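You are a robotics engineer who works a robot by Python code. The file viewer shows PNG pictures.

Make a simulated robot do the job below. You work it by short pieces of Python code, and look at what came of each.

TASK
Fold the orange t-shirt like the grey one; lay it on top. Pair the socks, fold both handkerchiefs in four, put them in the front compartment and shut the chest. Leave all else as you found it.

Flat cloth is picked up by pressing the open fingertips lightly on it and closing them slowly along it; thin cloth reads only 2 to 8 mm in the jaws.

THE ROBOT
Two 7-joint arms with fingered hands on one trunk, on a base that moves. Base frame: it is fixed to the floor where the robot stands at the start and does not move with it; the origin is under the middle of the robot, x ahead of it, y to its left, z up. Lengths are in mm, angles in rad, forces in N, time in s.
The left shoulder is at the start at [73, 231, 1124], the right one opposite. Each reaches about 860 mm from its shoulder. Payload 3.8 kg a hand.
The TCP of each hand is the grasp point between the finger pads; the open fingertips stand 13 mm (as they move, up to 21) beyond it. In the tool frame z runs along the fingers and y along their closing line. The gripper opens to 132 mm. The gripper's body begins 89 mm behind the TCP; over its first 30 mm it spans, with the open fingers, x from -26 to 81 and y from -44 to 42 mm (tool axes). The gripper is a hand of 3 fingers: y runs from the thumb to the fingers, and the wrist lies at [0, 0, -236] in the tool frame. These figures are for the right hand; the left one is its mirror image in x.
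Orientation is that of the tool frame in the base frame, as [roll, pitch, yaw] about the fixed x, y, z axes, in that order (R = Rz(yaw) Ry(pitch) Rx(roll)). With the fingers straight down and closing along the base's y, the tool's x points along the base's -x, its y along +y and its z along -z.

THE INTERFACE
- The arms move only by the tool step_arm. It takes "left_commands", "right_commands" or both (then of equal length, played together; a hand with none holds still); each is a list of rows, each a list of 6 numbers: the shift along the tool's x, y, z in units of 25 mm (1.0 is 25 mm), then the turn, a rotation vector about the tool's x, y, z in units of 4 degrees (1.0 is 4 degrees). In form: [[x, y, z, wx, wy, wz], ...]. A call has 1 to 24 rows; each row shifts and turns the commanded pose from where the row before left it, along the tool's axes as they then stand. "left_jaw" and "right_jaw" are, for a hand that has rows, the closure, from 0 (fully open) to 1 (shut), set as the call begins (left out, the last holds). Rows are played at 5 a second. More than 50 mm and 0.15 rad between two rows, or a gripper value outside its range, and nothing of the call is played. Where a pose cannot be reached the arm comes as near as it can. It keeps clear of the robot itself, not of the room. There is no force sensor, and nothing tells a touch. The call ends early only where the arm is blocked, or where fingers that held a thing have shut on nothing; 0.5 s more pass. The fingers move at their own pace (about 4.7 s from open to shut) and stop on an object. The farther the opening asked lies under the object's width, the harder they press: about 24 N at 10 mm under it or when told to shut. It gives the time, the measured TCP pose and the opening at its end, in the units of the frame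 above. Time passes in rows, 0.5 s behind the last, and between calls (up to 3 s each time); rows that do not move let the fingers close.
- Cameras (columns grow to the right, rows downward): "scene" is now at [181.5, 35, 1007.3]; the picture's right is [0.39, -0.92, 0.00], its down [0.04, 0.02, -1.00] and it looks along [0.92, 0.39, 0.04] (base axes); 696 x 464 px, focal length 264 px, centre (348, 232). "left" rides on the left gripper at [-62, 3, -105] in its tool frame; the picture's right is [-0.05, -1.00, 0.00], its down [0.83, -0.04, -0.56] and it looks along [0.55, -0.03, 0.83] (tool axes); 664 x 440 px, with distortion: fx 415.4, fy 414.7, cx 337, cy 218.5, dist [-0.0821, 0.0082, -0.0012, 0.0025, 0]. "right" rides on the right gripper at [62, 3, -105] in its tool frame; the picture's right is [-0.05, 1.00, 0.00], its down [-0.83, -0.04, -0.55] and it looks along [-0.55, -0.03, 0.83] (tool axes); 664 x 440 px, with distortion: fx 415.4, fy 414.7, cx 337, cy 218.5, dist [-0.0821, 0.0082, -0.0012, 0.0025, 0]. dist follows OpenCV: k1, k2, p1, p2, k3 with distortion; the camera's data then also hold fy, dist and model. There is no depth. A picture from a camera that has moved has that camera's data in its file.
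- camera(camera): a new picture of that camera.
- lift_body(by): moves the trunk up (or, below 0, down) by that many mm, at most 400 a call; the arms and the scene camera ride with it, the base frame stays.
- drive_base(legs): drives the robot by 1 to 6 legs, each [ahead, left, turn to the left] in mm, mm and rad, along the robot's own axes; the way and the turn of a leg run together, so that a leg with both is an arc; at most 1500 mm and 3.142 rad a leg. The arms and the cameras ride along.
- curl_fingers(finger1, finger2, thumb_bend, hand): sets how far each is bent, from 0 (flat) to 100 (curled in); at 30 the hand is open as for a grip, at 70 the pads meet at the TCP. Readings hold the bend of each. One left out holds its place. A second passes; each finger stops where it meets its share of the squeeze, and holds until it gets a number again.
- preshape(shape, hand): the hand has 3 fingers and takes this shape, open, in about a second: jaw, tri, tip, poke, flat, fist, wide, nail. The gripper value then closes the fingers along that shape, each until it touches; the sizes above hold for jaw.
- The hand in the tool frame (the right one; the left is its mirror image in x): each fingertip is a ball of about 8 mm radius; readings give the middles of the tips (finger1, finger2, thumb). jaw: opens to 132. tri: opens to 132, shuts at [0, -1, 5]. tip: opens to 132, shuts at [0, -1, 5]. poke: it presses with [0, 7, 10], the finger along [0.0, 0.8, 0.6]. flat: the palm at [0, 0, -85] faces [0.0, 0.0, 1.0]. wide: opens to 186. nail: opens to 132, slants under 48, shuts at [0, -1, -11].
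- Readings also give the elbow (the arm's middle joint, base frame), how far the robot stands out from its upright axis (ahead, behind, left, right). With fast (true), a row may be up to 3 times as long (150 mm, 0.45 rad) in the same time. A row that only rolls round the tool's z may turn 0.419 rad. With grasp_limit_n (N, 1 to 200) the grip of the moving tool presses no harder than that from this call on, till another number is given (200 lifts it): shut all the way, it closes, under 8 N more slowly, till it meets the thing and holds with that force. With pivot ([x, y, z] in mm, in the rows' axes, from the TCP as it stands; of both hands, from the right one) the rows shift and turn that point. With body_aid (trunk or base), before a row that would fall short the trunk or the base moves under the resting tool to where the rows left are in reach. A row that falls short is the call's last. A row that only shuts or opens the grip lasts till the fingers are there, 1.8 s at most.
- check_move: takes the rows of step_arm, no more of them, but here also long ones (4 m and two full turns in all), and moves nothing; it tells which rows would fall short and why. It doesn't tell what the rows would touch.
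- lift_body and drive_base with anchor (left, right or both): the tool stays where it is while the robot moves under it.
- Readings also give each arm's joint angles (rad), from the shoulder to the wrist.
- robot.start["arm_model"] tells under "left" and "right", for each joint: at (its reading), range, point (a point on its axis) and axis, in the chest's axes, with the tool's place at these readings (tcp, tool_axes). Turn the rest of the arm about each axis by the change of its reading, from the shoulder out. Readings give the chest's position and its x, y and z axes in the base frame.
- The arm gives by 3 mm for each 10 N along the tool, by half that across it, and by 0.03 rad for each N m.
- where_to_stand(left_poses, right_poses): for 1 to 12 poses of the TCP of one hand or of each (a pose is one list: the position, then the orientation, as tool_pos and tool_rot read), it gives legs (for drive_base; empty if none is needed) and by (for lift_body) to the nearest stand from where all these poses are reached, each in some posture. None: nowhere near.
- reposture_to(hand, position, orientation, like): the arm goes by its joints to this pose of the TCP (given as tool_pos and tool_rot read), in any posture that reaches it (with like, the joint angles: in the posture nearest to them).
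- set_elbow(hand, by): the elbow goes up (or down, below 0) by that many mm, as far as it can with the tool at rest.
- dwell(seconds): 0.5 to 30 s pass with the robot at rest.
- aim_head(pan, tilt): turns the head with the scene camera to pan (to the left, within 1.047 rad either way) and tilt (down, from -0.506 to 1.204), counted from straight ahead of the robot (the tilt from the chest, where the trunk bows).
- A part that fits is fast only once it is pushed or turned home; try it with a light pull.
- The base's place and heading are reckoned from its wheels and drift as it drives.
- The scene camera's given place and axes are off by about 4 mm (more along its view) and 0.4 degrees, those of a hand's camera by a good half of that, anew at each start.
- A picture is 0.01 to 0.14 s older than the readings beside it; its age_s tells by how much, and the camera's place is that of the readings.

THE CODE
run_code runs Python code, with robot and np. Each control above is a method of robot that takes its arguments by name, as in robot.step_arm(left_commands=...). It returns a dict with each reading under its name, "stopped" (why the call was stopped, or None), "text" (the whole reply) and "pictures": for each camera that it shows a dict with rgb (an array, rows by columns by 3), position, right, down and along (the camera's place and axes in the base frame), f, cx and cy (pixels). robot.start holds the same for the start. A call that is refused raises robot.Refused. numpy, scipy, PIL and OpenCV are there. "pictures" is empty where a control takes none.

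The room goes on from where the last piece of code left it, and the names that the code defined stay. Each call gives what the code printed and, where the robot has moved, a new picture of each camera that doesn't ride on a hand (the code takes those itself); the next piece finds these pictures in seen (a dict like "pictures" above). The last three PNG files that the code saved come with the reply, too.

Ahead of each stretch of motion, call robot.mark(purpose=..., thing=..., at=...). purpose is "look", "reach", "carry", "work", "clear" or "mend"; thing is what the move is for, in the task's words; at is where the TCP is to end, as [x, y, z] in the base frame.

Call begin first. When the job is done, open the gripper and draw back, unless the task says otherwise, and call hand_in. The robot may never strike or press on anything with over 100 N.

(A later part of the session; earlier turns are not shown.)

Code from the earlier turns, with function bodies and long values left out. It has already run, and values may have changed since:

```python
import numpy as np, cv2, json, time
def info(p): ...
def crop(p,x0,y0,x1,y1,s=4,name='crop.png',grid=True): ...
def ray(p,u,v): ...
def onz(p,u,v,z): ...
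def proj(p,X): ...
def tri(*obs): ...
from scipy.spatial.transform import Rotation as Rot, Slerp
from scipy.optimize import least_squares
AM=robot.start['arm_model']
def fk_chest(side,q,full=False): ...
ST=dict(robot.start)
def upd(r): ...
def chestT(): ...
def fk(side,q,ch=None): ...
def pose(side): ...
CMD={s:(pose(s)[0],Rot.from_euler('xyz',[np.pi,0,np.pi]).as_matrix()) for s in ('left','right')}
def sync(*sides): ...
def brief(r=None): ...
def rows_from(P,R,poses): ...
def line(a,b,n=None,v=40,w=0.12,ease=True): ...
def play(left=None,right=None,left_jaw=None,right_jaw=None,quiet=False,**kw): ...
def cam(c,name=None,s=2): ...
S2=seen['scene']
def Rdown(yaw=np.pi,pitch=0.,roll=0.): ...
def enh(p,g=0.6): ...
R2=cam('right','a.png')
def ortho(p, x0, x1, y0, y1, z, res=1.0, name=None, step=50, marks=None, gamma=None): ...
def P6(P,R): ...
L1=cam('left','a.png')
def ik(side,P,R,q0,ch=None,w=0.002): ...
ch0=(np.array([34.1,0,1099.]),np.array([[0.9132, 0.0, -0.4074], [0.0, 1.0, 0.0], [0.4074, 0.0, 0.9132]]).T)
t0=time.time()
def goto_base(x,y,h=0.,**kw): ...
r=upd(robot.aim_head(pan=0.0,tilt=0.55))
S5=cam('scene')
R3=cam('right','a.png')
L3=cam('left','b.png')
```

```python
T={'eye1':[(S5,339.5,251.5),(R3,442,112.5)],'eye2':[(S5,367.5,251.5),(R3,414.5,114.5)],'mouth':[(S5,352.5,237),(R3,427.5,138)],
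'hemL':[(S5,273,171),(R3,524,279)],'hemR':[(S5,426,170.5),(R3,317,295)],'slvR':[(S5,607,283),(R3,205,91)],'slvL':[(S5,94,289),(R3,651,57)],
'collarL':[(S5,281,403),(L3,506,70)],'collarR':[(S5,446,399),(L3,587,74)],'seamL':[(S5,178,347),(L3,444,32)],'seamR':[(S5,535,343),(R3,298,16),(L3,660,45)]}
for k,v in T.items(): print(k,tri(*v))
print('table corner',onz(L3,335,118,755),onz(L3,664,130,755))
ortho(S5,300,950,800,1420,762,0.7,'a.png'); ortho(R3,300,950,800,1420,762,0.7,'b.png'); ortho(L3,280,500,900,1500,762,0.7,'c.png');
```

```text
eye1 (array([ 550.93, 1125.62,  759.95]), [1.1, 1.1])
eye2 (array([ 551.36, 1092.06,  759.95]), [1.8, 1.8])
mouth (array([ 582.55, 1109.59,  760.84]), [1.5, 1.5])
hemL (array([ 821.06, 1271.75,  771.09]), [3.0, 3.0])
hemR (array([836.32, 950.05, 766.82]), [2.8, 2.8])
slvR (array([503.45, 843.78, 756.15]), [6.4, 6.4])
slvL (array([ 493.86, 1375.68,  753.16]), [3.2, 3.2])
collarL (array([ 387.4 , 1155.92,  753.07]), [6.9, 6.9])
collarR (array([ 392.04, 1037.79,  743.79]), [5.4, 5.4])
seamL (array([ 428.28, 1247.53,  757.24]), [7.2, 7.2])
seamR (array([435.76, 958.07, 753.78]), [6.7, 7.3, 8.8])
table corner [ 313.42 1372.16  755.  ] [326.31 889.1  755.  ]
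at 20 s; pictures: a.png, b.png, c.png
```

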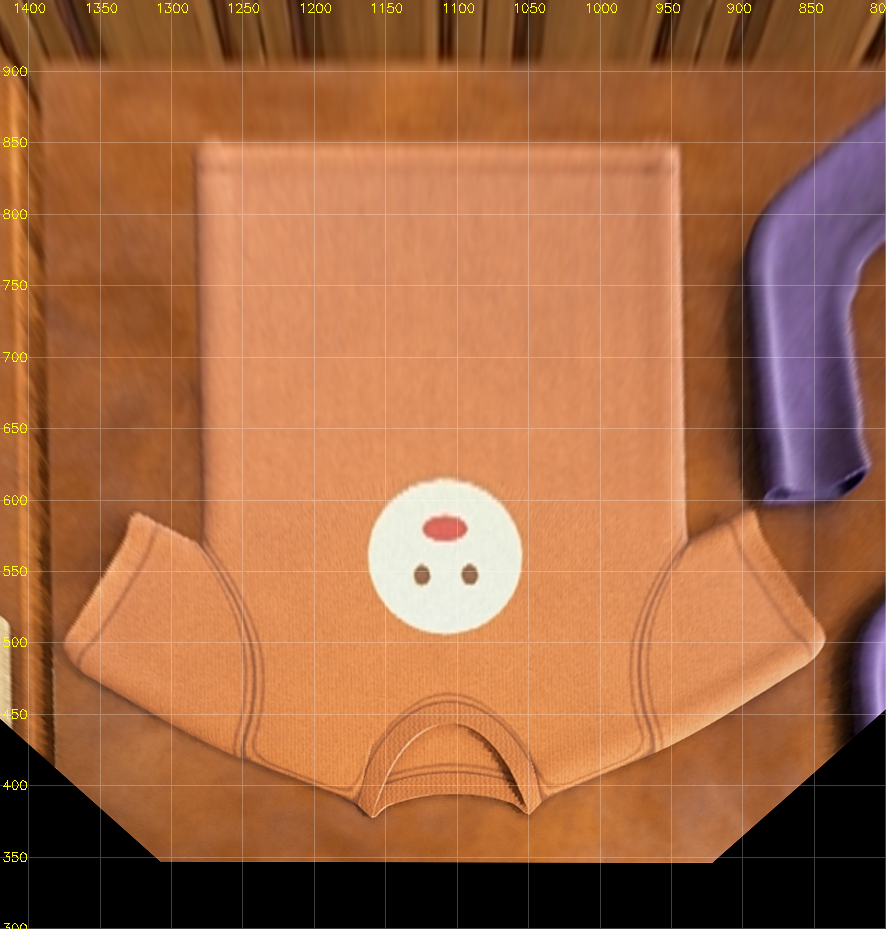

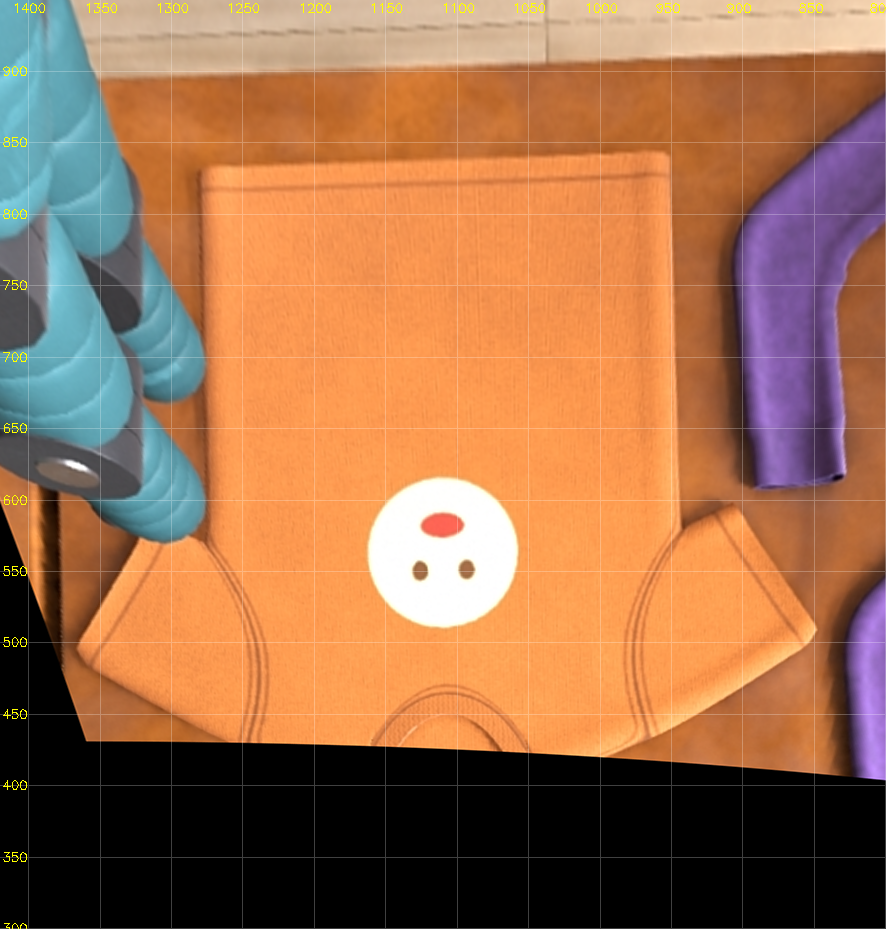

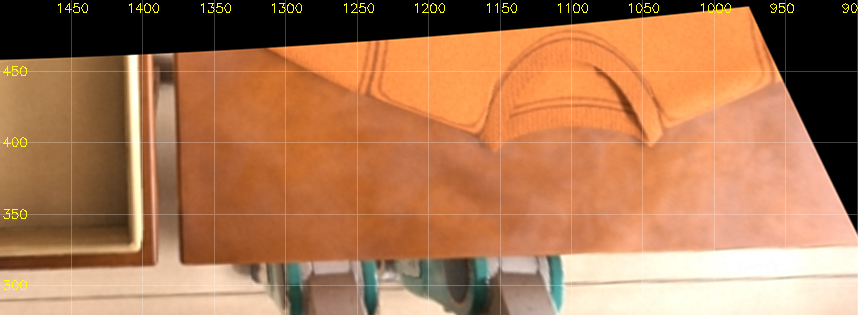

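```python
def RD(yaw=0.,fwd=0.,left=0.):
    # fingers down; yaw about z from the rest heading; fingertips lean toward +x (fwd) and +y (left)
    R=Rot.from_euler('z',yaw).as_matrix()@Rdown()
    return Rot.from_rotvec([left,-fwd,0]).as_matrix()@R
def chk(left=None,right=None):
    a={}
    if left is not None: a['left_commands']=rows_from(*CMD['left'],[(np.array(p,float),R) for p,R in left])
    if right is not None: a['right_commands']=rows_from(*CMD['right'],[(np.array(p,float),R) for p,R in right])
    t=robot.check_move(**a)['text']; print('\n'.join(l for l in t.split('\n') if 'fingertips at the last' not in l))
yc=1106
for ft,xt in ((0.0,420),(0.3,420),(0.5,440)):
    W=lambda s:[([446,yc+s*130,830],RD(-s*0.25)),([446,yc+s*130,775],RD(-s*0.25)),([440,yc+s*108,772],RD(-s*0.25)),([435,yc+s*108,1000],RD(0,0)),([xt,yc+s*108,1210],RD(0,ft)),([xt+60,yc+s*108,1150],RD(0,ft)),([620,yc+s*108,1000],RD(0,0.1)),([800,yc+s*108,785],RD(0,0.25))]
    print(ft,xt); chk(left=W(1),right=W(-1))
```

```text
0.0 420
every row is in reach
0.3 420
every row is in reach
0.5 440
every row is in reach
at 20 s; pictures: scene
```

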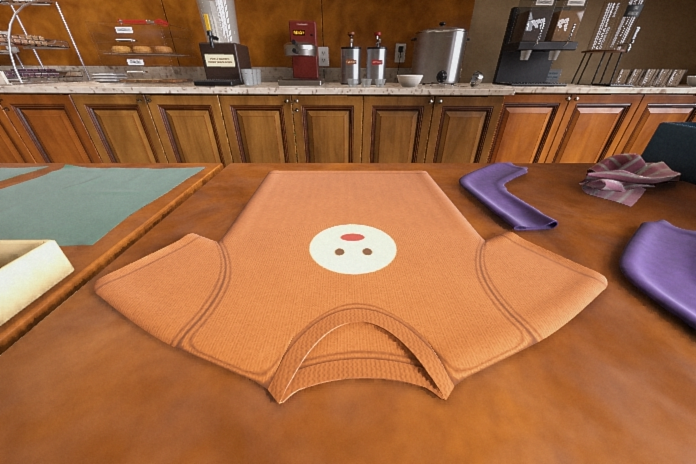

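```python
from scipy.interpolate import PchipInterpolator
def curve(start,wps):
    pts=[start]+[(np.array(p,float),R) for p,R in wps]
    d=[max(np.linalg.norm(b[0]-a[0]),330*Rot.from_matrix(a[1].T@b[1]).magnitude(),1e-3) for a,b in zip(pts,pts[1:])]
    s=np.r_[0,np.cumsum(d)]
    fp=PchipInterpolator(s,np.array([p for p,_ in pts])); fr=Slerp(s,Rot.from_matrix(np.array([R for _,R in pts])))
    return s[-1],lambda u:(fp(min(u,1)*s[-1]),fr(min(u,1)*s[-1]).as_matrix())
def prof(n,a=2):
    w=np.array([min(1,(i+1)/(a+1),(n-i)/(a+1)) for i in range(n)]); return np.cumsum(w)/w.sum()
def plan(left=None,right=None,v=40,n=None):
    C={s:curve(CMD[s],w) for s,w in (('left',left),('right',right)) if w is not None}
    if n is None: n=max(1,int(np.ceil(max(c[0] for c in C.values())/v)))+(2 if max(c[0] for c in C.values())>v else 0)
    while True:
        out={s:[c[1](u) for u in prof(n)] for s,c in C.items()}
        ok=all(np.linalg.norm(r[:3])*25<49 and np.linalg.norm(r[3:])*np.radians(4)<0.148 for s in out for r in np.array(rows_from(*CMD[s],out[s])))
        if ok: return out
        n+=1
def move(left=None,right=None,v=40,n=None,**kw):
    return play(**plan(left,right,v,n),**kw)
def jaw(w): return float(np.clip(1-w/132.,0,1))
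robot.mark(purpose="reach", thing="orange t-shirt", at=[446,976,815])
move(left=[([446,1236,815],RD(-0.25))],right=[([448,976,815],RD(0.25))],left_jaw=jaw(50),right_jaw=jaw(50))
print(ST['left_fingertips'],ST['right_fingertips'])
R4=cam('right','a.png'); L4=cam('left','b.png'); S6=cam('scene')
```

```text
t 22.8 stop None base [98.9, 1116.6, -0.001] chest [136.2, 1115.0, 1094.3] bow 24.6 travel [-394.0, 87.0] head [0.002, 0.55]
  left [ 445.3 1235.8  812.7] [3.141, -0.007, 2.894] w 49.6 q [2.086, 1.073, -1.772, 2.358, -1.641, 1.157, -0.106] elb [457.0, 1507.8, 1170.9] err [-0.7 -0.2 -2.3] 0.007
  right [447.8 976.2 812.9] [3.14, -0.002, -2.892] w 50.9 q [1.627, 1.117, -1.258, 2.372, 1.422, -1.501, -0.199] elb [434.2, 677.8, 1073.9] err [-0.2  0.2 -2.1] 0.003
[[-12.2, 31.1, 5.8], [11.7, 32.4, 5.9], [-0.3, -33.0, 3.8]] [[11.5, 33.2, 5.4], [-11.9, 33.1, 5.3], [-0.4, -33.1, 3.8]]
at 23 s; pictures: scene, a.png, b.png
```

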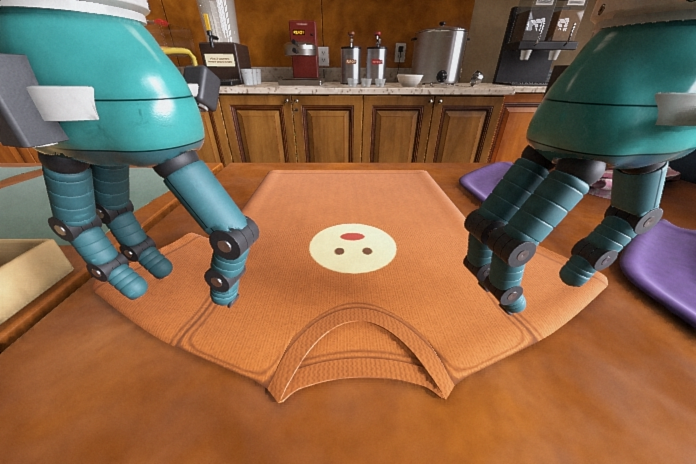

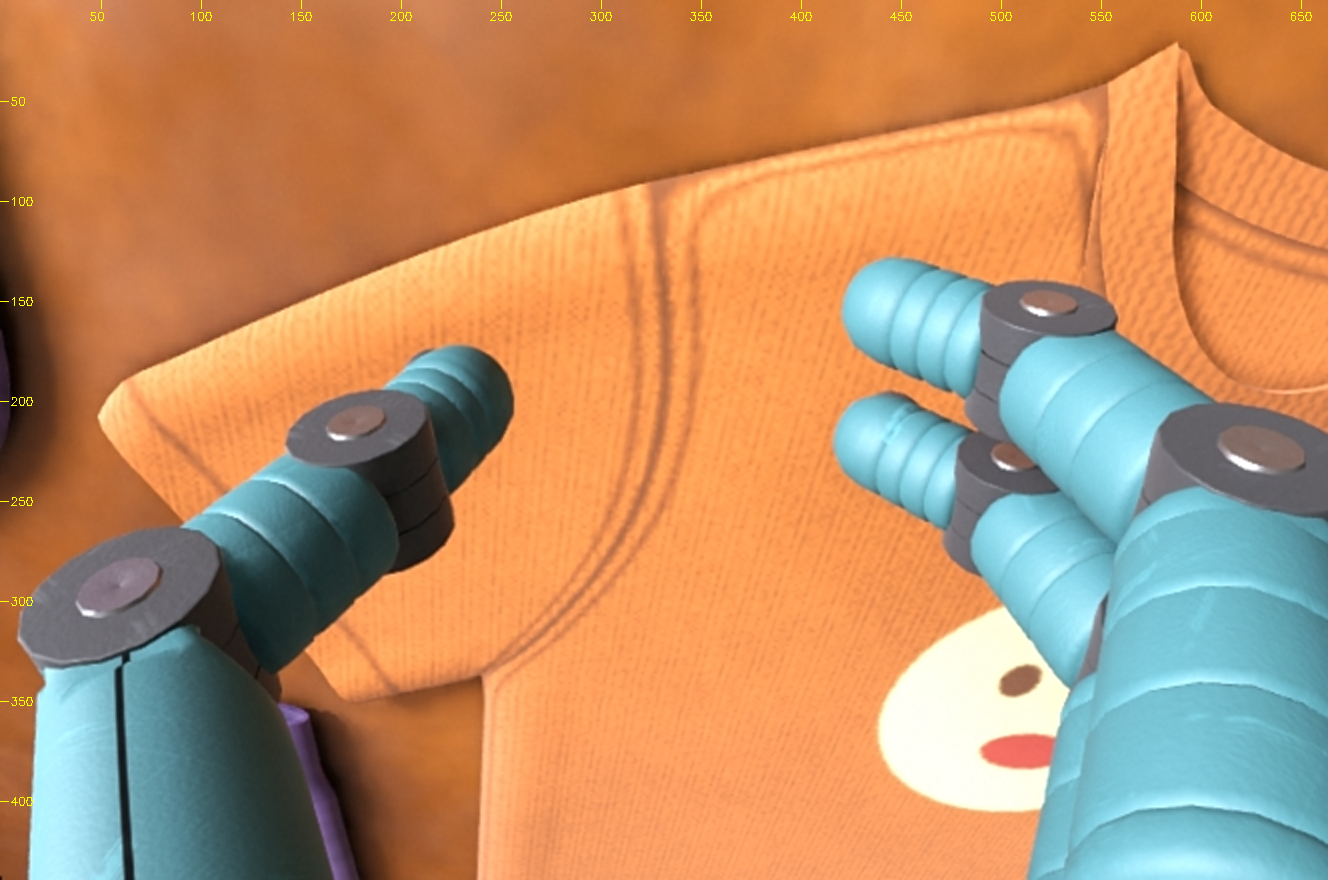

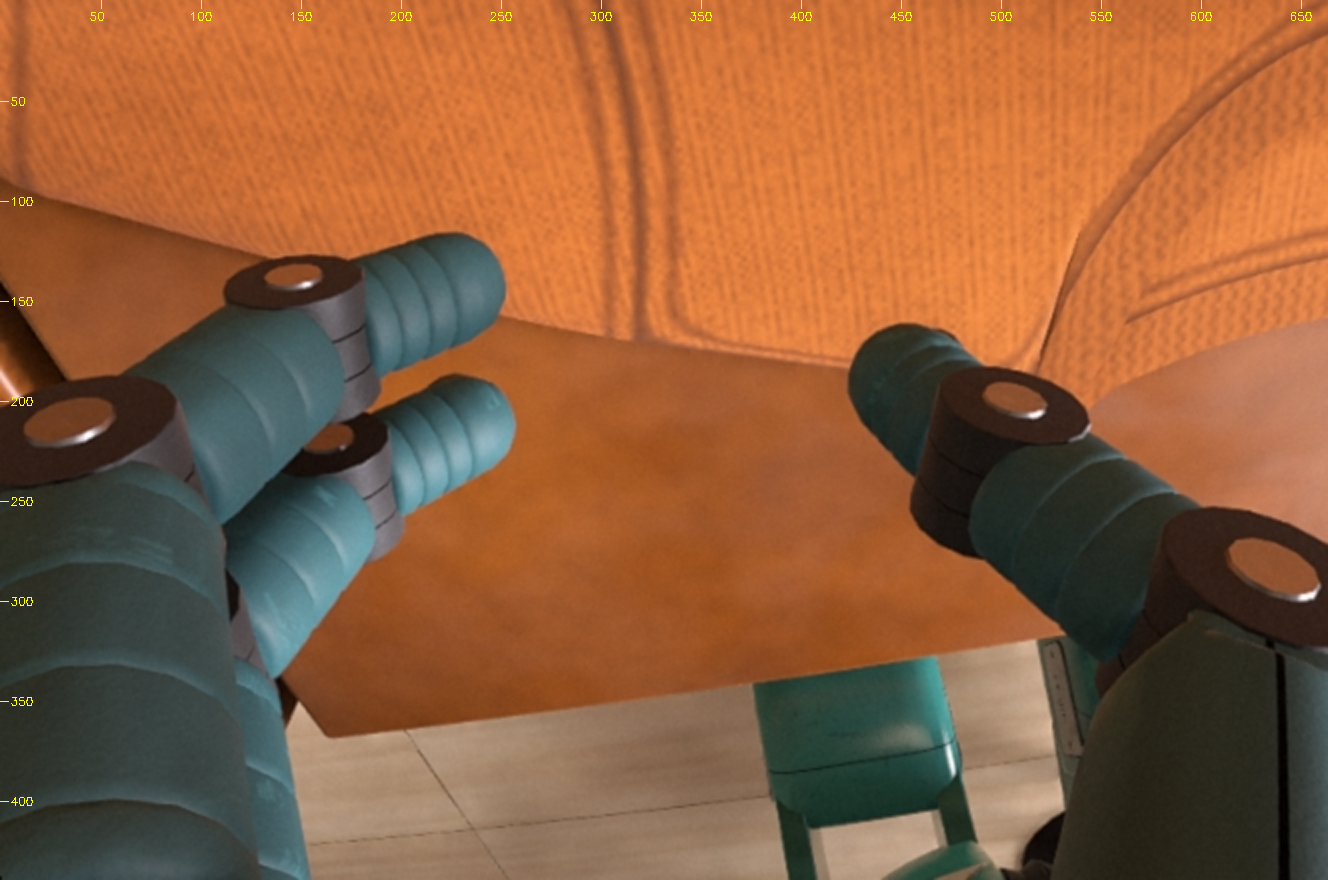

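```python
def tips(side):
    P,R=pose(side); return np.array([P+R@np.array(t) for t in ST[side+'_fingertips']])
print('seamR',tri((R4,327,91),(R3,298,16)),tri((R4,327,91),(S5,535,343)))
print('eye2',tri((R4,509.5,339.5),(R3,414.5,114.5)),'armpit',tri((R4,243,337),(R3,293.5,143)),'sleeve',tri((R4,171,350),(R3,266,158)))
print('collarR',tri((R4,588,21),(L3,587,74)),tri((R4,588,21),(R2,399,41)))
print('seamL',tri((L4,319,169),(L3,444,32)),'table corner',tri((L4,164,369),(L3,335,119)))
for s,p,nm in (('right',R4,'a.png'),('left',L4,'b.png')):
    P=pose(s)[0]; ortho(p,P[0]-110,P[0]+130,P[1]-130,P[1]+130,760,0.3,nm,step=20,marks=list(tips(s)))
print(tips('left'),tips('right')); print(proj(S6,tips('left'))[0],proj(S6,tips('right'))[0])
crop(S6,60,200,660,360,2,'c.png')
```

```text
seamR (array([432.04, 968.19, 769.23]), [1.8, 1.8]) (array([427.14, 967.28, 763.44]), [5.7, 5.7])
eye2 (array([ 548.33, 1093.7 ,  766.53]), [1.6, 1.6]) armpit (array([579.38, 946.78, 761.64]), [1.6, 1.6]) sleeve (array([596.4 , 908.16, 764.51]), [0.3, 0.3])
collarR (array([ 393.84, 1049.28,  770.82]), [5.2, 5.2]) (array([ 388.57, 1051.7 ,  768.62]), [0.2, 0.2])
seamL (array([ 434.79, 1245.23,  769.61]), [0.9, 0.9]) table corner (array([ 313.91, 1371.91,  761.36]), [0.5, 0.5])
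[[ 464.71 1262.98  806.83]
 [ 441.86 1270.09  806.9 ]
 [ 437.48 1203.74  808.88]] [[ 428.44 1005.54  807.58]
 [ 451.14 1011.22  807.63]
 [ 456.35  944.23  809.05]]
[[171.97 264.94]
 [145.88 283.56]
 [229.3  285.45]] [[497.59 294.97]
 [476.75 274.34]
 [556.6  268.65]]
at 23 s; pictures: a.png, b.png, c.png
```

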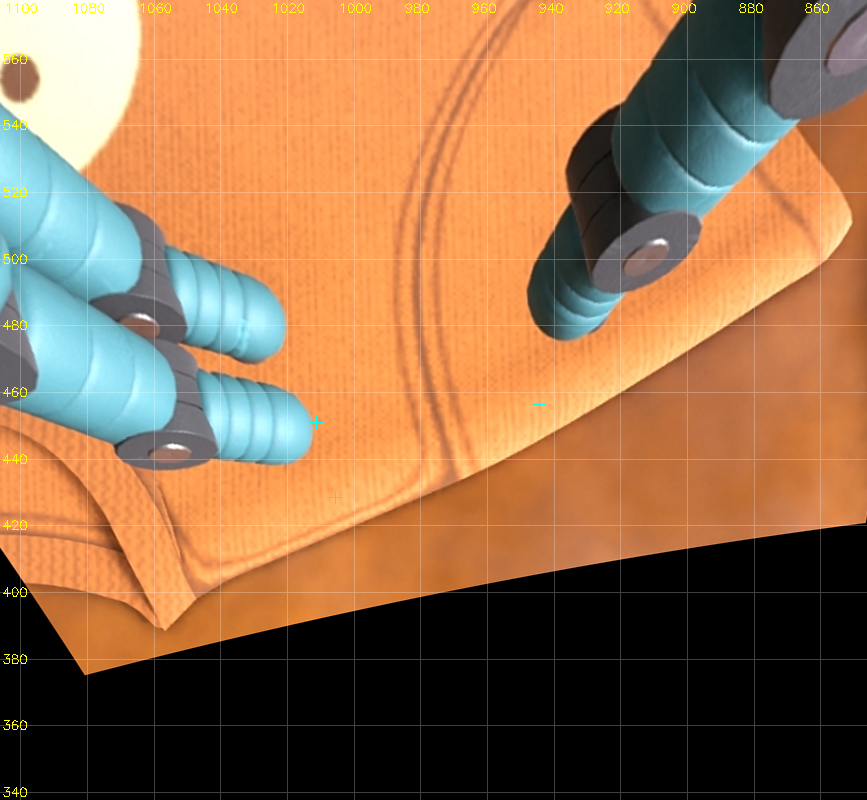

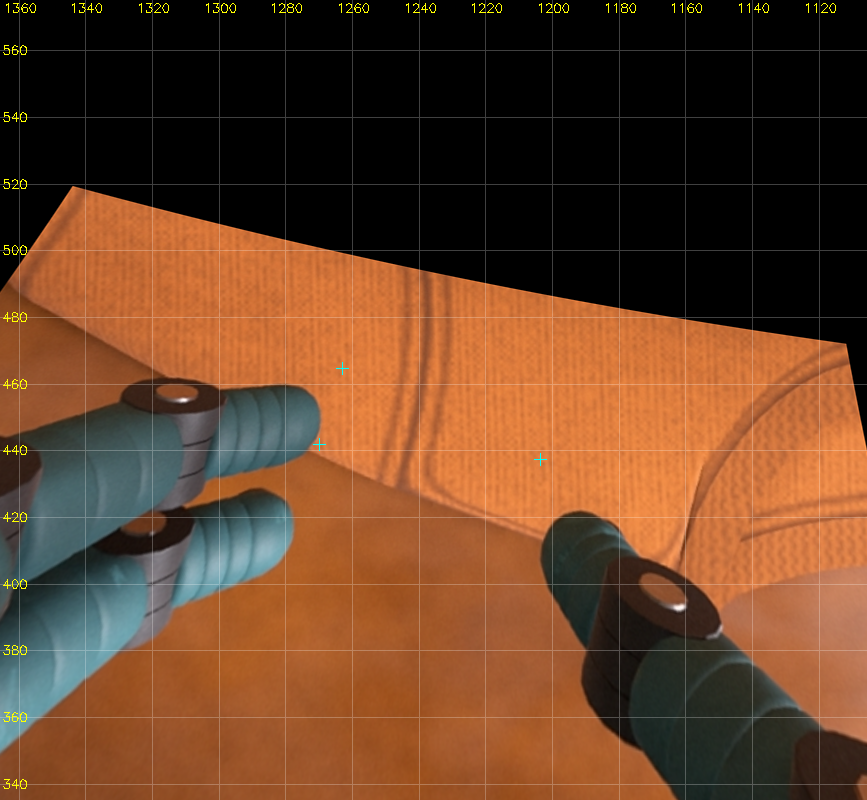

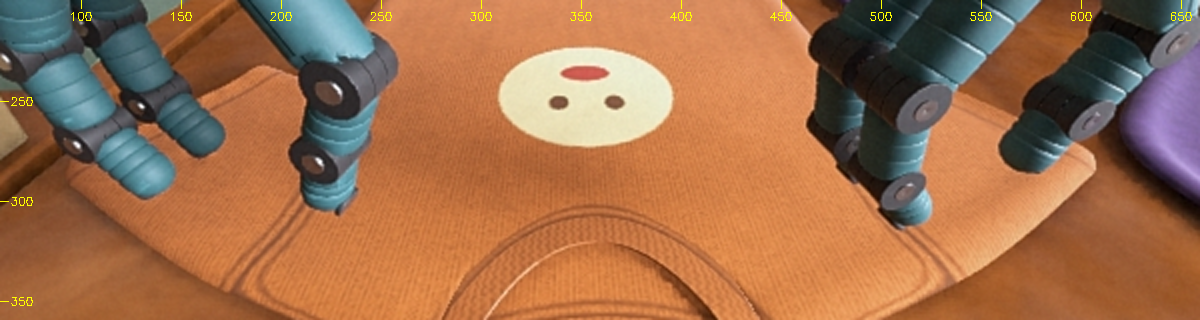

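```python
def RT(yaw=0.,fwd=0.,left=0.,lev=0.025):
    # as RD, with the thumb levelled to the fingers
    return RD(yaw,fwd,left)@Rot.from_rotvec([-lev,0,0]).as_matrix()
print((RT()@np.array([0,-33,3.8])),(RT()@np.array([0,33,5.5])))
def zrep():
    for s in ('left','right'):
        print('   ',s,'cmd z',round(CMD[s][0][2],1),'meas',pose(s)[0],'err',np.round(pose(s)[0]-CMD[s][0],1),'tips z',tips(s)[:,2],'w',ST[s+'_gripper_width'],'bend',ST[s+'_bend'])
move(left=[([453,1236,781],RT(-0.27))],right=[([455,976,781],RT(0.27))],v=15,quiet=True); zrep()
for z in (777,774):
    move(left=[([453,1236,z],RT(-0.27))],right=[([455,976,z],RT(0.27))],quiet=True); zrep()
```

```text
[ -0.   -32.89  -4.62] [ 0.   33.13 -4.67]
    left cmd z 781.0 meas [ 452.7 1236.1  779.3] err [-0.3  0.1 -1.7] tips z [774.11 774.04 774.85] w 49.6 bend [55.0, 55.0, 55.0]
    right cmd z 781.0 meas [454.6 975.6 779.1] err [-0.4 -0.4 -1.9] tips z [774.37 774.43 774.65] w 50.9 bend [55.0, 55.0, 55.0]
    left cmd z 777.0 meas [ 452.7 1235.9  774.9] err [-0.3 -0.1 -2.1] tips z [769.71 769.64 770.45] w 49.6 bend [55.0, 55.0, 55.0]
    right cmd z 777.0 meas [454.6 975.5 775.3] err [-0.4 -0.5 -1.7] tips z [770.55 770.65 770.85] w 50.9 bend [55.0, 55.0, 55.0]
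    left cmd z 774.0 meas [ 452.6 1235.2  773.9] err [-0.4 -0.8 -0.1] tips z [769.81 769.05 769.42] w 49.6 bend [55.0, 55.0, 55.0]
    right cmd z 774.0 meas [454.7 975.9 774.8] err [-0.3 -0.1  0.8] tips z [770.82 770.38 770.32] w 49.3 bend [55.0, 55.0, 55.0]
at 26 s; pictures: scene
```

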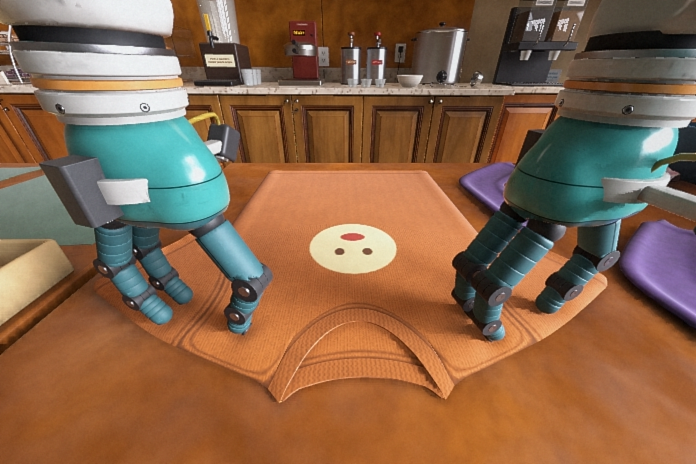

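```python
def lin(side,d,n,R=None):
    P,R0=CMD[side]; return line((P,R0),(P+np.array(d,float),R0 if R is None else R),n=n)
robot.mark(purpose="work", thing="orange t-shirt", at=[449,995,774])
play(left=lin('left',[-5,-19,0],9)+lin('left',[-5,-19,0],1)*2,right=lin('right',[-5,19,0],9),left_jaw=1,right_jaw=1,quiet=True); zrep()
R5=cam('right','a.png',1); L5=cam('left','b.png',1)
move(left=[([447,1215,830],RT(-0.2))],right=[([448,997,830],RT(0.2))],v=15,quiet=True); zrep()
```

```text
left cmd z 774.0 meas [ 447.5 1216.7  774.2] err [-0.5 -0.3  0.2] tips z [768.41 769.14 769.76] w 0.0 bend [72.0, 72.0, 69.0]
    right cmd z 774.0 meas [449.8 996.  775.6] err [-0.2  1.   1.6] tips z [770.84 770.7  770.02] w 0.0 bend [70.0, 70.0, 70.0]
    left cmd z 830.0 meas [ 446.5 1215.   828.9] err [-0.5  0.  -1.1] tips z [823.05 823.76 824.48] w 0.0 bend [72.0, 72.0, 69.0]
    right cmd z 830.0 meas [447.4 996.9 828.5] err [-0.6 -0.1 -1.5] tips z [823.59 824.25 824.26] w 0.0 bend [70.0, 71.0, 70.0]
at 31 s; pictures: scene, a.png, b.png
```

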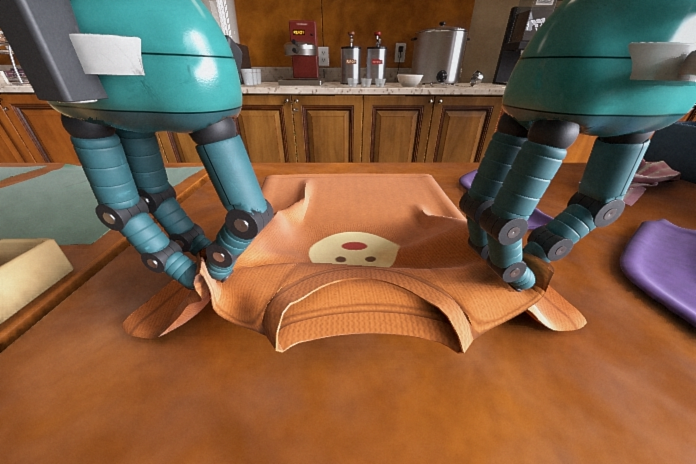

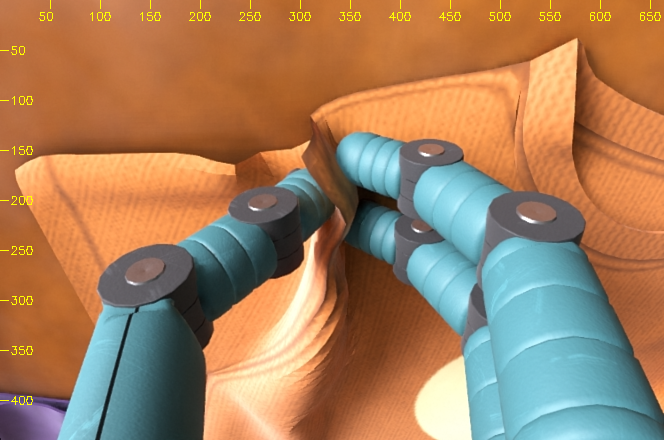

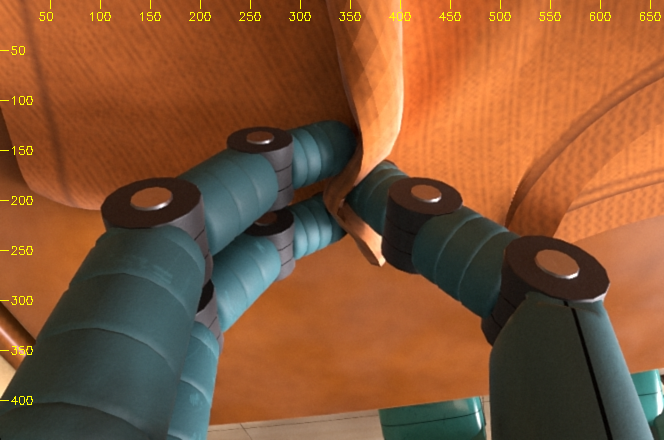

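```python
robot.mark(purpose="work", thing="orange t-shirt", at=[415,992,1215])
move(left=[([435,1219,1000],RD(-0.05)),([415,1220,1215],RD(0))],right=[([435,993,1000],RD(0.05)),([415,992,1215],RD(0))],v=28)
R6=cam('right','a.png',1); L6=cam('left','b.png',1)
```

```text
t 34.4 stop None base [98.9, 1116.6, -0.001] chest [136.5, 1115.1, 1093.8] bow 24.7 travel [-394.0, 87.0] head [0.002, 0.55]
  left [ 415.9 1219.2 1214. ] [3.138, -0.003, -3.142] w 0.0 q [2.793, 1.143, -1.353, 1.81, -0.679, 1.876, -0.127] elb [361.8, 1491.0, 1340.1] err [ 0.9 -0.8 -1. ] 0.005
  right [ 415.   992.3 1212.9] [3.14, 0.0, -3.136] w 0.0 q [2.58, 1.14, -1.056, 1.834, 2.405, -1.998, -0.024] elb [390.1, 731.1, 1306.1] err [ 0.   0.3 -2.1] 0.006
at 35 s; pictures: scene, a.png, b.png
```

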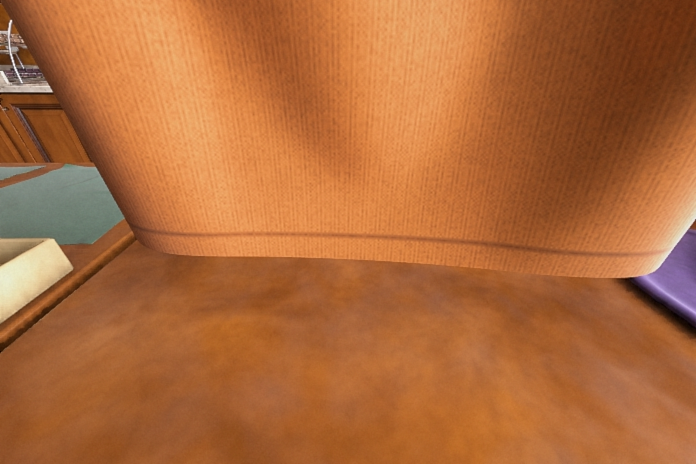

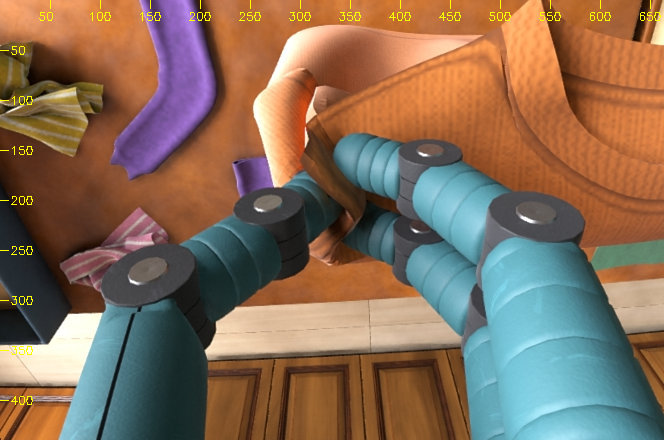

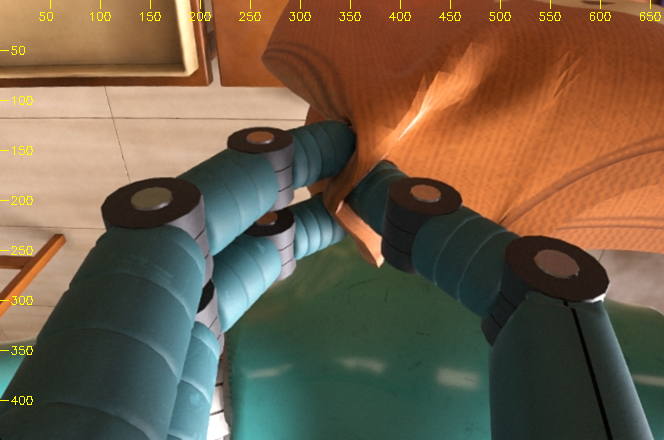

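```python
S7=seen['scene']
obs=[(S6,[464.71,1262.98,806.83],(160,267)),(S6,[441.86,1270.09,806.9],(134,286)),(S6,[437.48,1203.74,808.88],(224,293)),
(S6,[428.44,1005.54,807.58],(513,302)),(S6,[456.35,944.23,809.05],(573,274))]
for u3,u5 in (((442,112.5),(339.5,251.5)),((414.5,114.5),(367.5,251.5)),((427.5,138),(352.5,237)),((524,279),(273,171)),((317,295),(426,170.5)),((205,91),(607,283)),((651,57),(94,289)),((293.5,143),(486,241)),((266,158),(512,232))):
    obs.append((S5,onz(R3,*u3,765),u5))
obs+= [(S5,[389,1052,768],(446,399)),(S5,[434,1245,767],(178,347)),(S5,[432,968,767],(535,343))]
def corr(p,c):
    q=dict(p); A=np.array([p['right'],p['down'],p['along']]).T
    q['position']=np.array(p['position'])+A@c[:3]; A2=A@Rot.from_rotvec(c[3:6]).as_matrix()
    q['right'],q['down'],q['along']=A2.T; return q
def res(c): return np.r_[np.concatenate([proj(corr(p,c),X)[0][0]-uv for p,X,uv in obs]),c[:3]/8,c[3:]/0.012]
sol=least_squares(res,np.zeros(6),loss='soft_l1'); SC=sol.x; print(SC[:3],np.degrees(SC[3:]),np.round(res(SC)[:-6].reshape(-1,2),1).tolist())
def scn(name=None,s=2): return corr(cam('scene',name,s),SC)
S7c=corr(S7,SC)
for z in (815,830): print(z,np.round([onz(S7c,*q,z) for q in [(137,236),(150,249),(175,255),(350,262),(550,276),(630,277),(660,268),(675,250)]])[:,:2].tolist())
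crop(S7,0,120,696,330,2,'a.png'); crop(R6,200,0,560,300,3,'b.png')
```

```text
[ 0.35 -3.02 13.29] [-0.01 -0.4  -0.72] [[2.7, 1.3], [-0.4, 2.3], [-2.2, -1.3], [-3.2, 4.4], [-0.5, 4.0], [-0.0, 0.2], [0.2, 0.1], [0.1, -0.0], [-2.8, 0.4], [1.6, 0.6], [3.4, -3.0], [-1.0, -5.8], [-1.0, -1.2], [-4.5, 0.5], [0.8, -0.0], [2.6, -12.3], [3.8, -1.3]]
815 [[498.0, 1303.0], [478.0, 1279.0], [471.0, 1254.0], [464.0, 1114.0], [451.0, 968.0], [451.0, 910.0], [461.0, 877.0], [486.0, 840.0]]
830 [[475.0, 1281.0], [458.0, 1259.0], [451.0, 1237.0], [445.0, 1114.0], [433.0, 985.0], [433.0, 934.0], [443.0, 905.0], [464.0, 873.0]]
at 35 s; pictures: a.png, b.png
```

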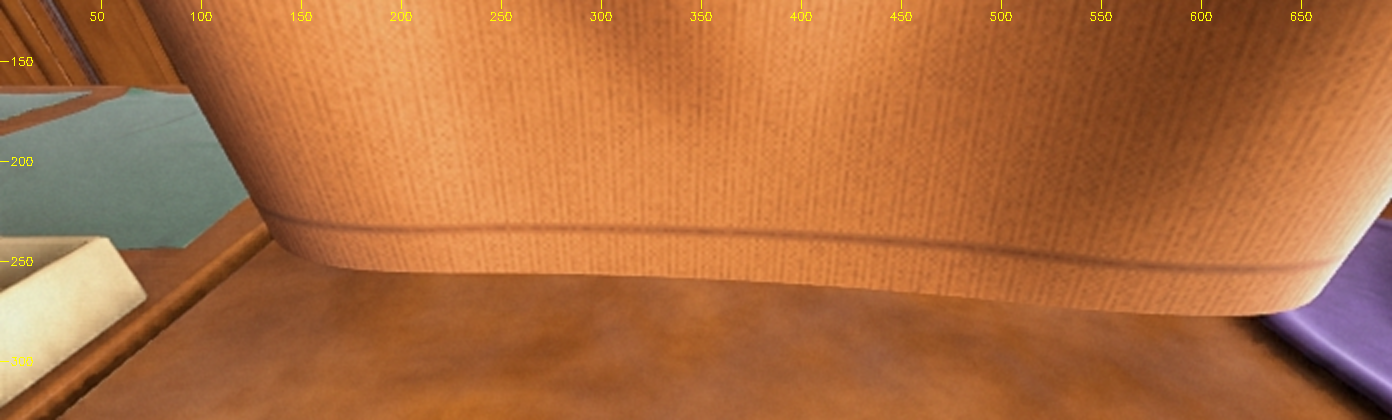

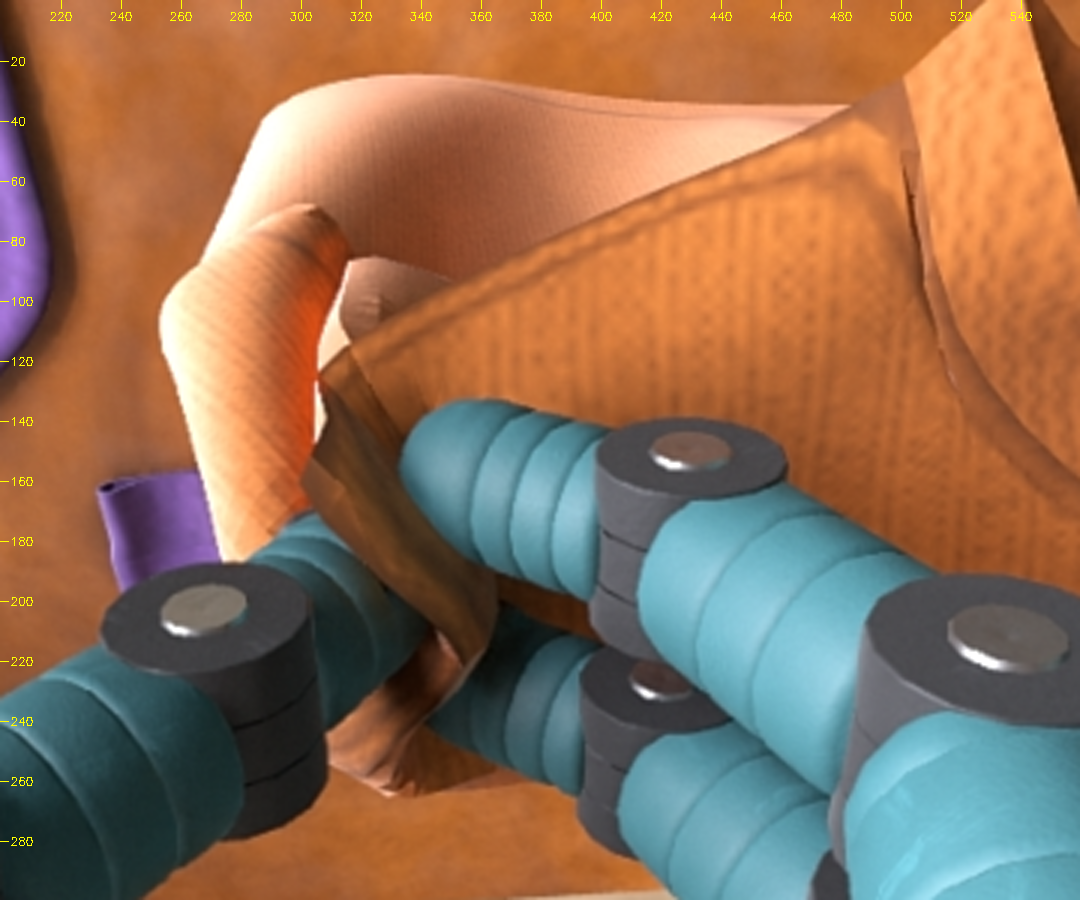

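```python
print(tri((R6,335,25),(S7c,620,277)))
yc=1160
def W(s,x0=378,xf=805): return [([x0+10,yc-25+s*114,1190],RD(0,0)),([x0,yc+s*114,1150],RD(0,0)),([x0+35,yc+s*114,1110],RD(0,0)),([590,yc+s*114,945],RD(0,0.05)),([730,yc+s*114,830],RD(0,0.15)),([xf,yc+s*114,795],RD(0,0.25))]
for x0,xf in ((378,805),(365,805),(378,820)):
    print(x0,xf); chk(left=W(1,x0,xf),right=W(-1,x0,xf))
```

```text
(array([411.71, 985.11, 856.46]), [10.1, 10.1])
378 805
every row is in reach
365 805
every row is in reach
378 820
every row is in reach
at 36 s; pictures: scene
```

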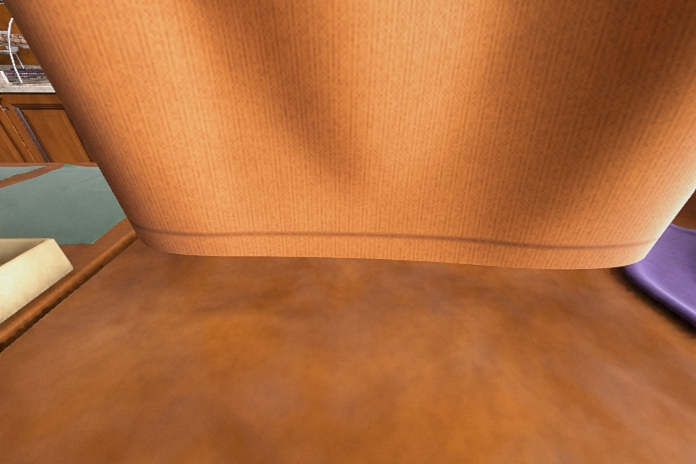

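```python
robot.mark(purpose="work", thing="orange t-shirt", at=[805,1046,795])
W=lambda s:[([378,yc-25+s*114,1190],RD(0,0)),([366,yc+s*114,1150],RD(0,0)),([400,yc+s*114,1112],RD(0,0)),([520,yc+s*114,1010],RD(0,0.03))]
move(left=W(1),right=W(-1),v=22)
R7=cam('right','a.png',1); L7=cam('left','b.png',1)
```

```text
t 39.8 stop None base [98.9, 1116.6, -0.001] chest [136.3, 1115.2, 1094.3] bow 24.6 travel [-394.0, 87.0] head [0.002, 0.55]
  left [ 520.  1273.8 1008. ] [3.138, 0.023, 3.14] w 0.0 q [2.311, 1.295, -1.459, 2.077, -1.159, 1.55, -0.3] elb [400.9, 1550.0, 1236.0] err [ 0.  -0.2 -2. ] 0.008
  right [ 519.2 1046.  1007.8] [3.138, 0.026, -3.134] w 0.0 q [2.231, 1.002, -1.293, 1.963, 1.929, -1.611, -0.106] elb [456.0, 752.0, 1218.9] err [-0.8  0.  -2.2] 0.009
at 40 s; pictures: scene, a.png, b.png
```

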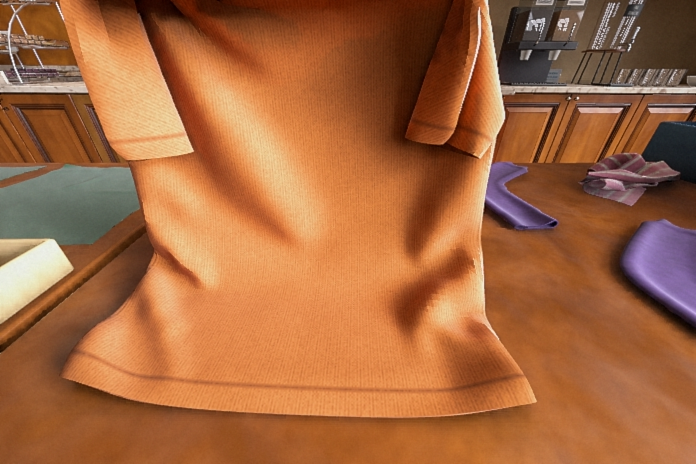

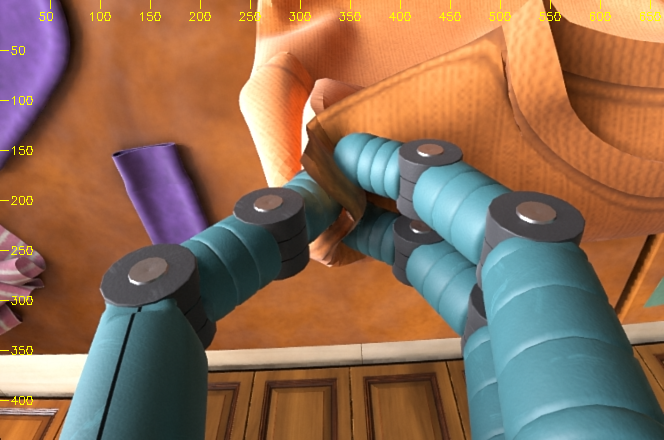

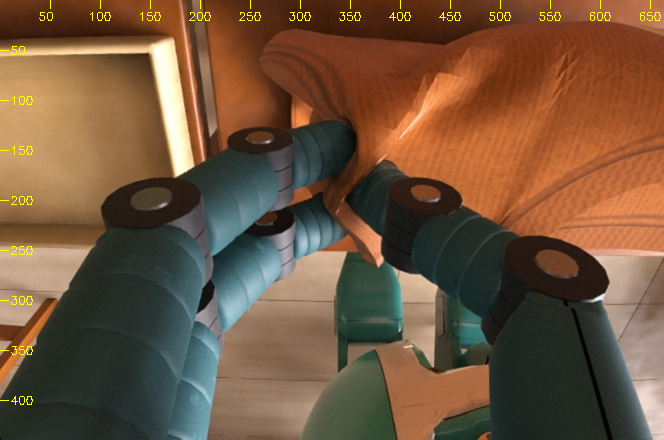

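```python
W=lambda s:[([620,yc+s*114,920],RD(0,0.03)),([735,yc+s*114,832],RD(0,0.1)),([800,yc+s*114,800],RD(0,0.18))]
chk(left=W(1),right=W(-1))
move(left=W(1),right=W(-1),v=22)
R8=cam('right','a.png',1); L8=cam('left','b.png',1); S8=scn(); crop(S8,100,100,550,420,3,'c.png')
```

```text
every row is in reach
t 44.4 stop None base [98.9, 1116.6, -0.001] chest [136.1, 1115.3, 1094.9] bow 24.6 travel [-394.0, 87.0] head [0.002, 0.55]
  left [ 799.4 1273.   797.3] [-3.138, 0.176, 3.138] w 0.0 q [1.895, 0.7, -1.562, 0.901, -1.494, 1.196, -0.949] elb [500.9, 1414.0, 1092.0] err [-0.6 -1.  -2.7] 0.007
  right [ 799.5 1046.1  797.5] [-3.141, 0.182, -3.14] w 0.0 q [1.909, 0.452, -1.473, 0.698, 1.562, -1.26, -0.902] elb [504.2, 893.1, 1077.1] err [-0.5  0.1 -2.5] 0.003
at 45 s; pictures: scene, a.png, b.png, c.png
```

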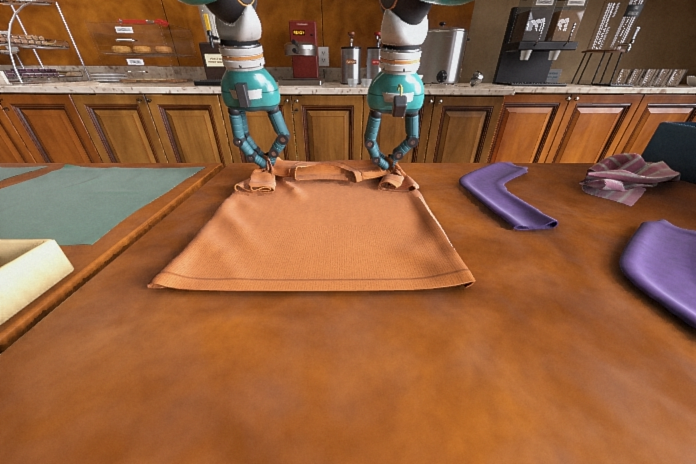

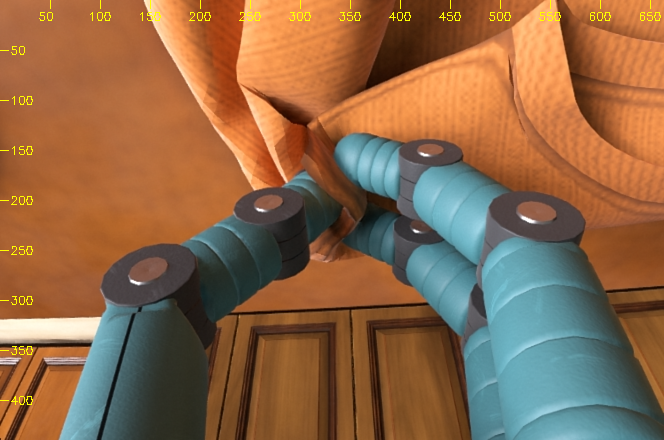

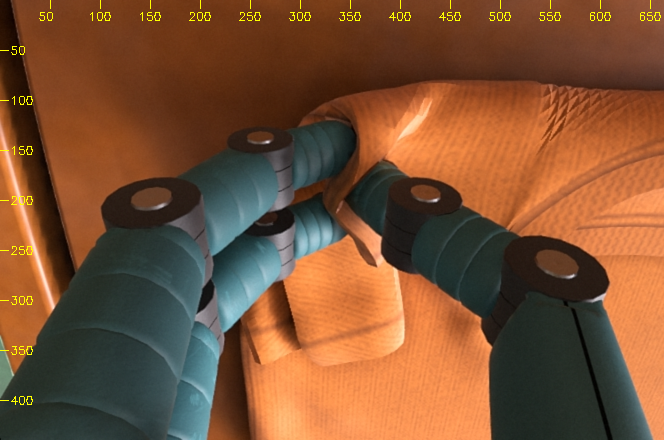

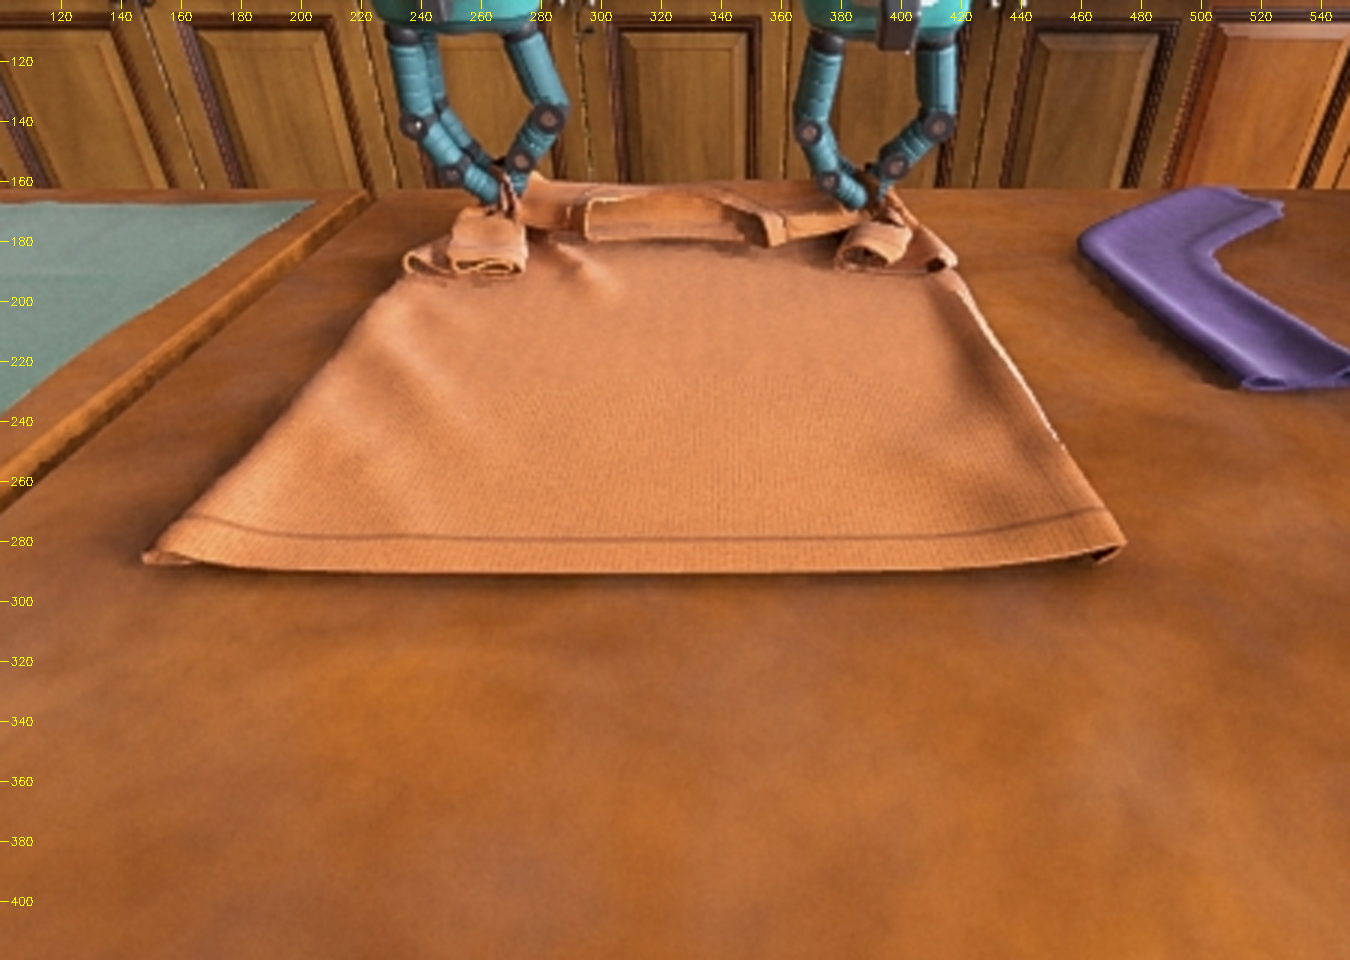

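```python
robot.mark(purpose="clear", thing="orange t-shirt", at=[680,1120,920])
play(left=lin('left',[0,10,-8],8),right=lin('right',[0,-10,-8],8),left_jaw=jaw(50),right_jaw=jaw(50),quiet=True)
move(left=[([790,1290,860],RD(0,0.18)),([740,1330,940],RD(0,0.0))],right=[([785,1040,860],RD(0,0.18)),([670,1130,940],RD(0,0.0))],v=30)
R9=cam('right','a.png',2); L9=cam('left','b.png',1); S9=scn(); crop(S9,130,130,530,320,3,'c.png')
```

```text
t 49.1 stop None base [98.9, 1116.6, -0.001] chest [136.0, 1115.4, 1095.2] bow 24.5 travel [-394.0, 87.0] head [0.002, 0.55]
  left [ 739.5 1329.7  937.7] [-3.138, 0.002, 3.138] w 50.6 q [2.093, 0.949, -1.539, 1.093, -1.306, 1.545, -0.99] elb [475.0, 1471.0, 1172.9] err [-0.5 -0.3 -2.3] 0.005
  right [ 669.2 1130.7  937.7] [3.14, 0.003, -3.14] w 51.2 q [2.138, 0.55, -1.395, 1.161, 1.759, -1.585, -0.503] elb [500.1, 883.0, 1163.1] err [-0.8  0.7 -2.3] 0.004
at 49 s; pictures: scene, a.png, b.png, c.png
```

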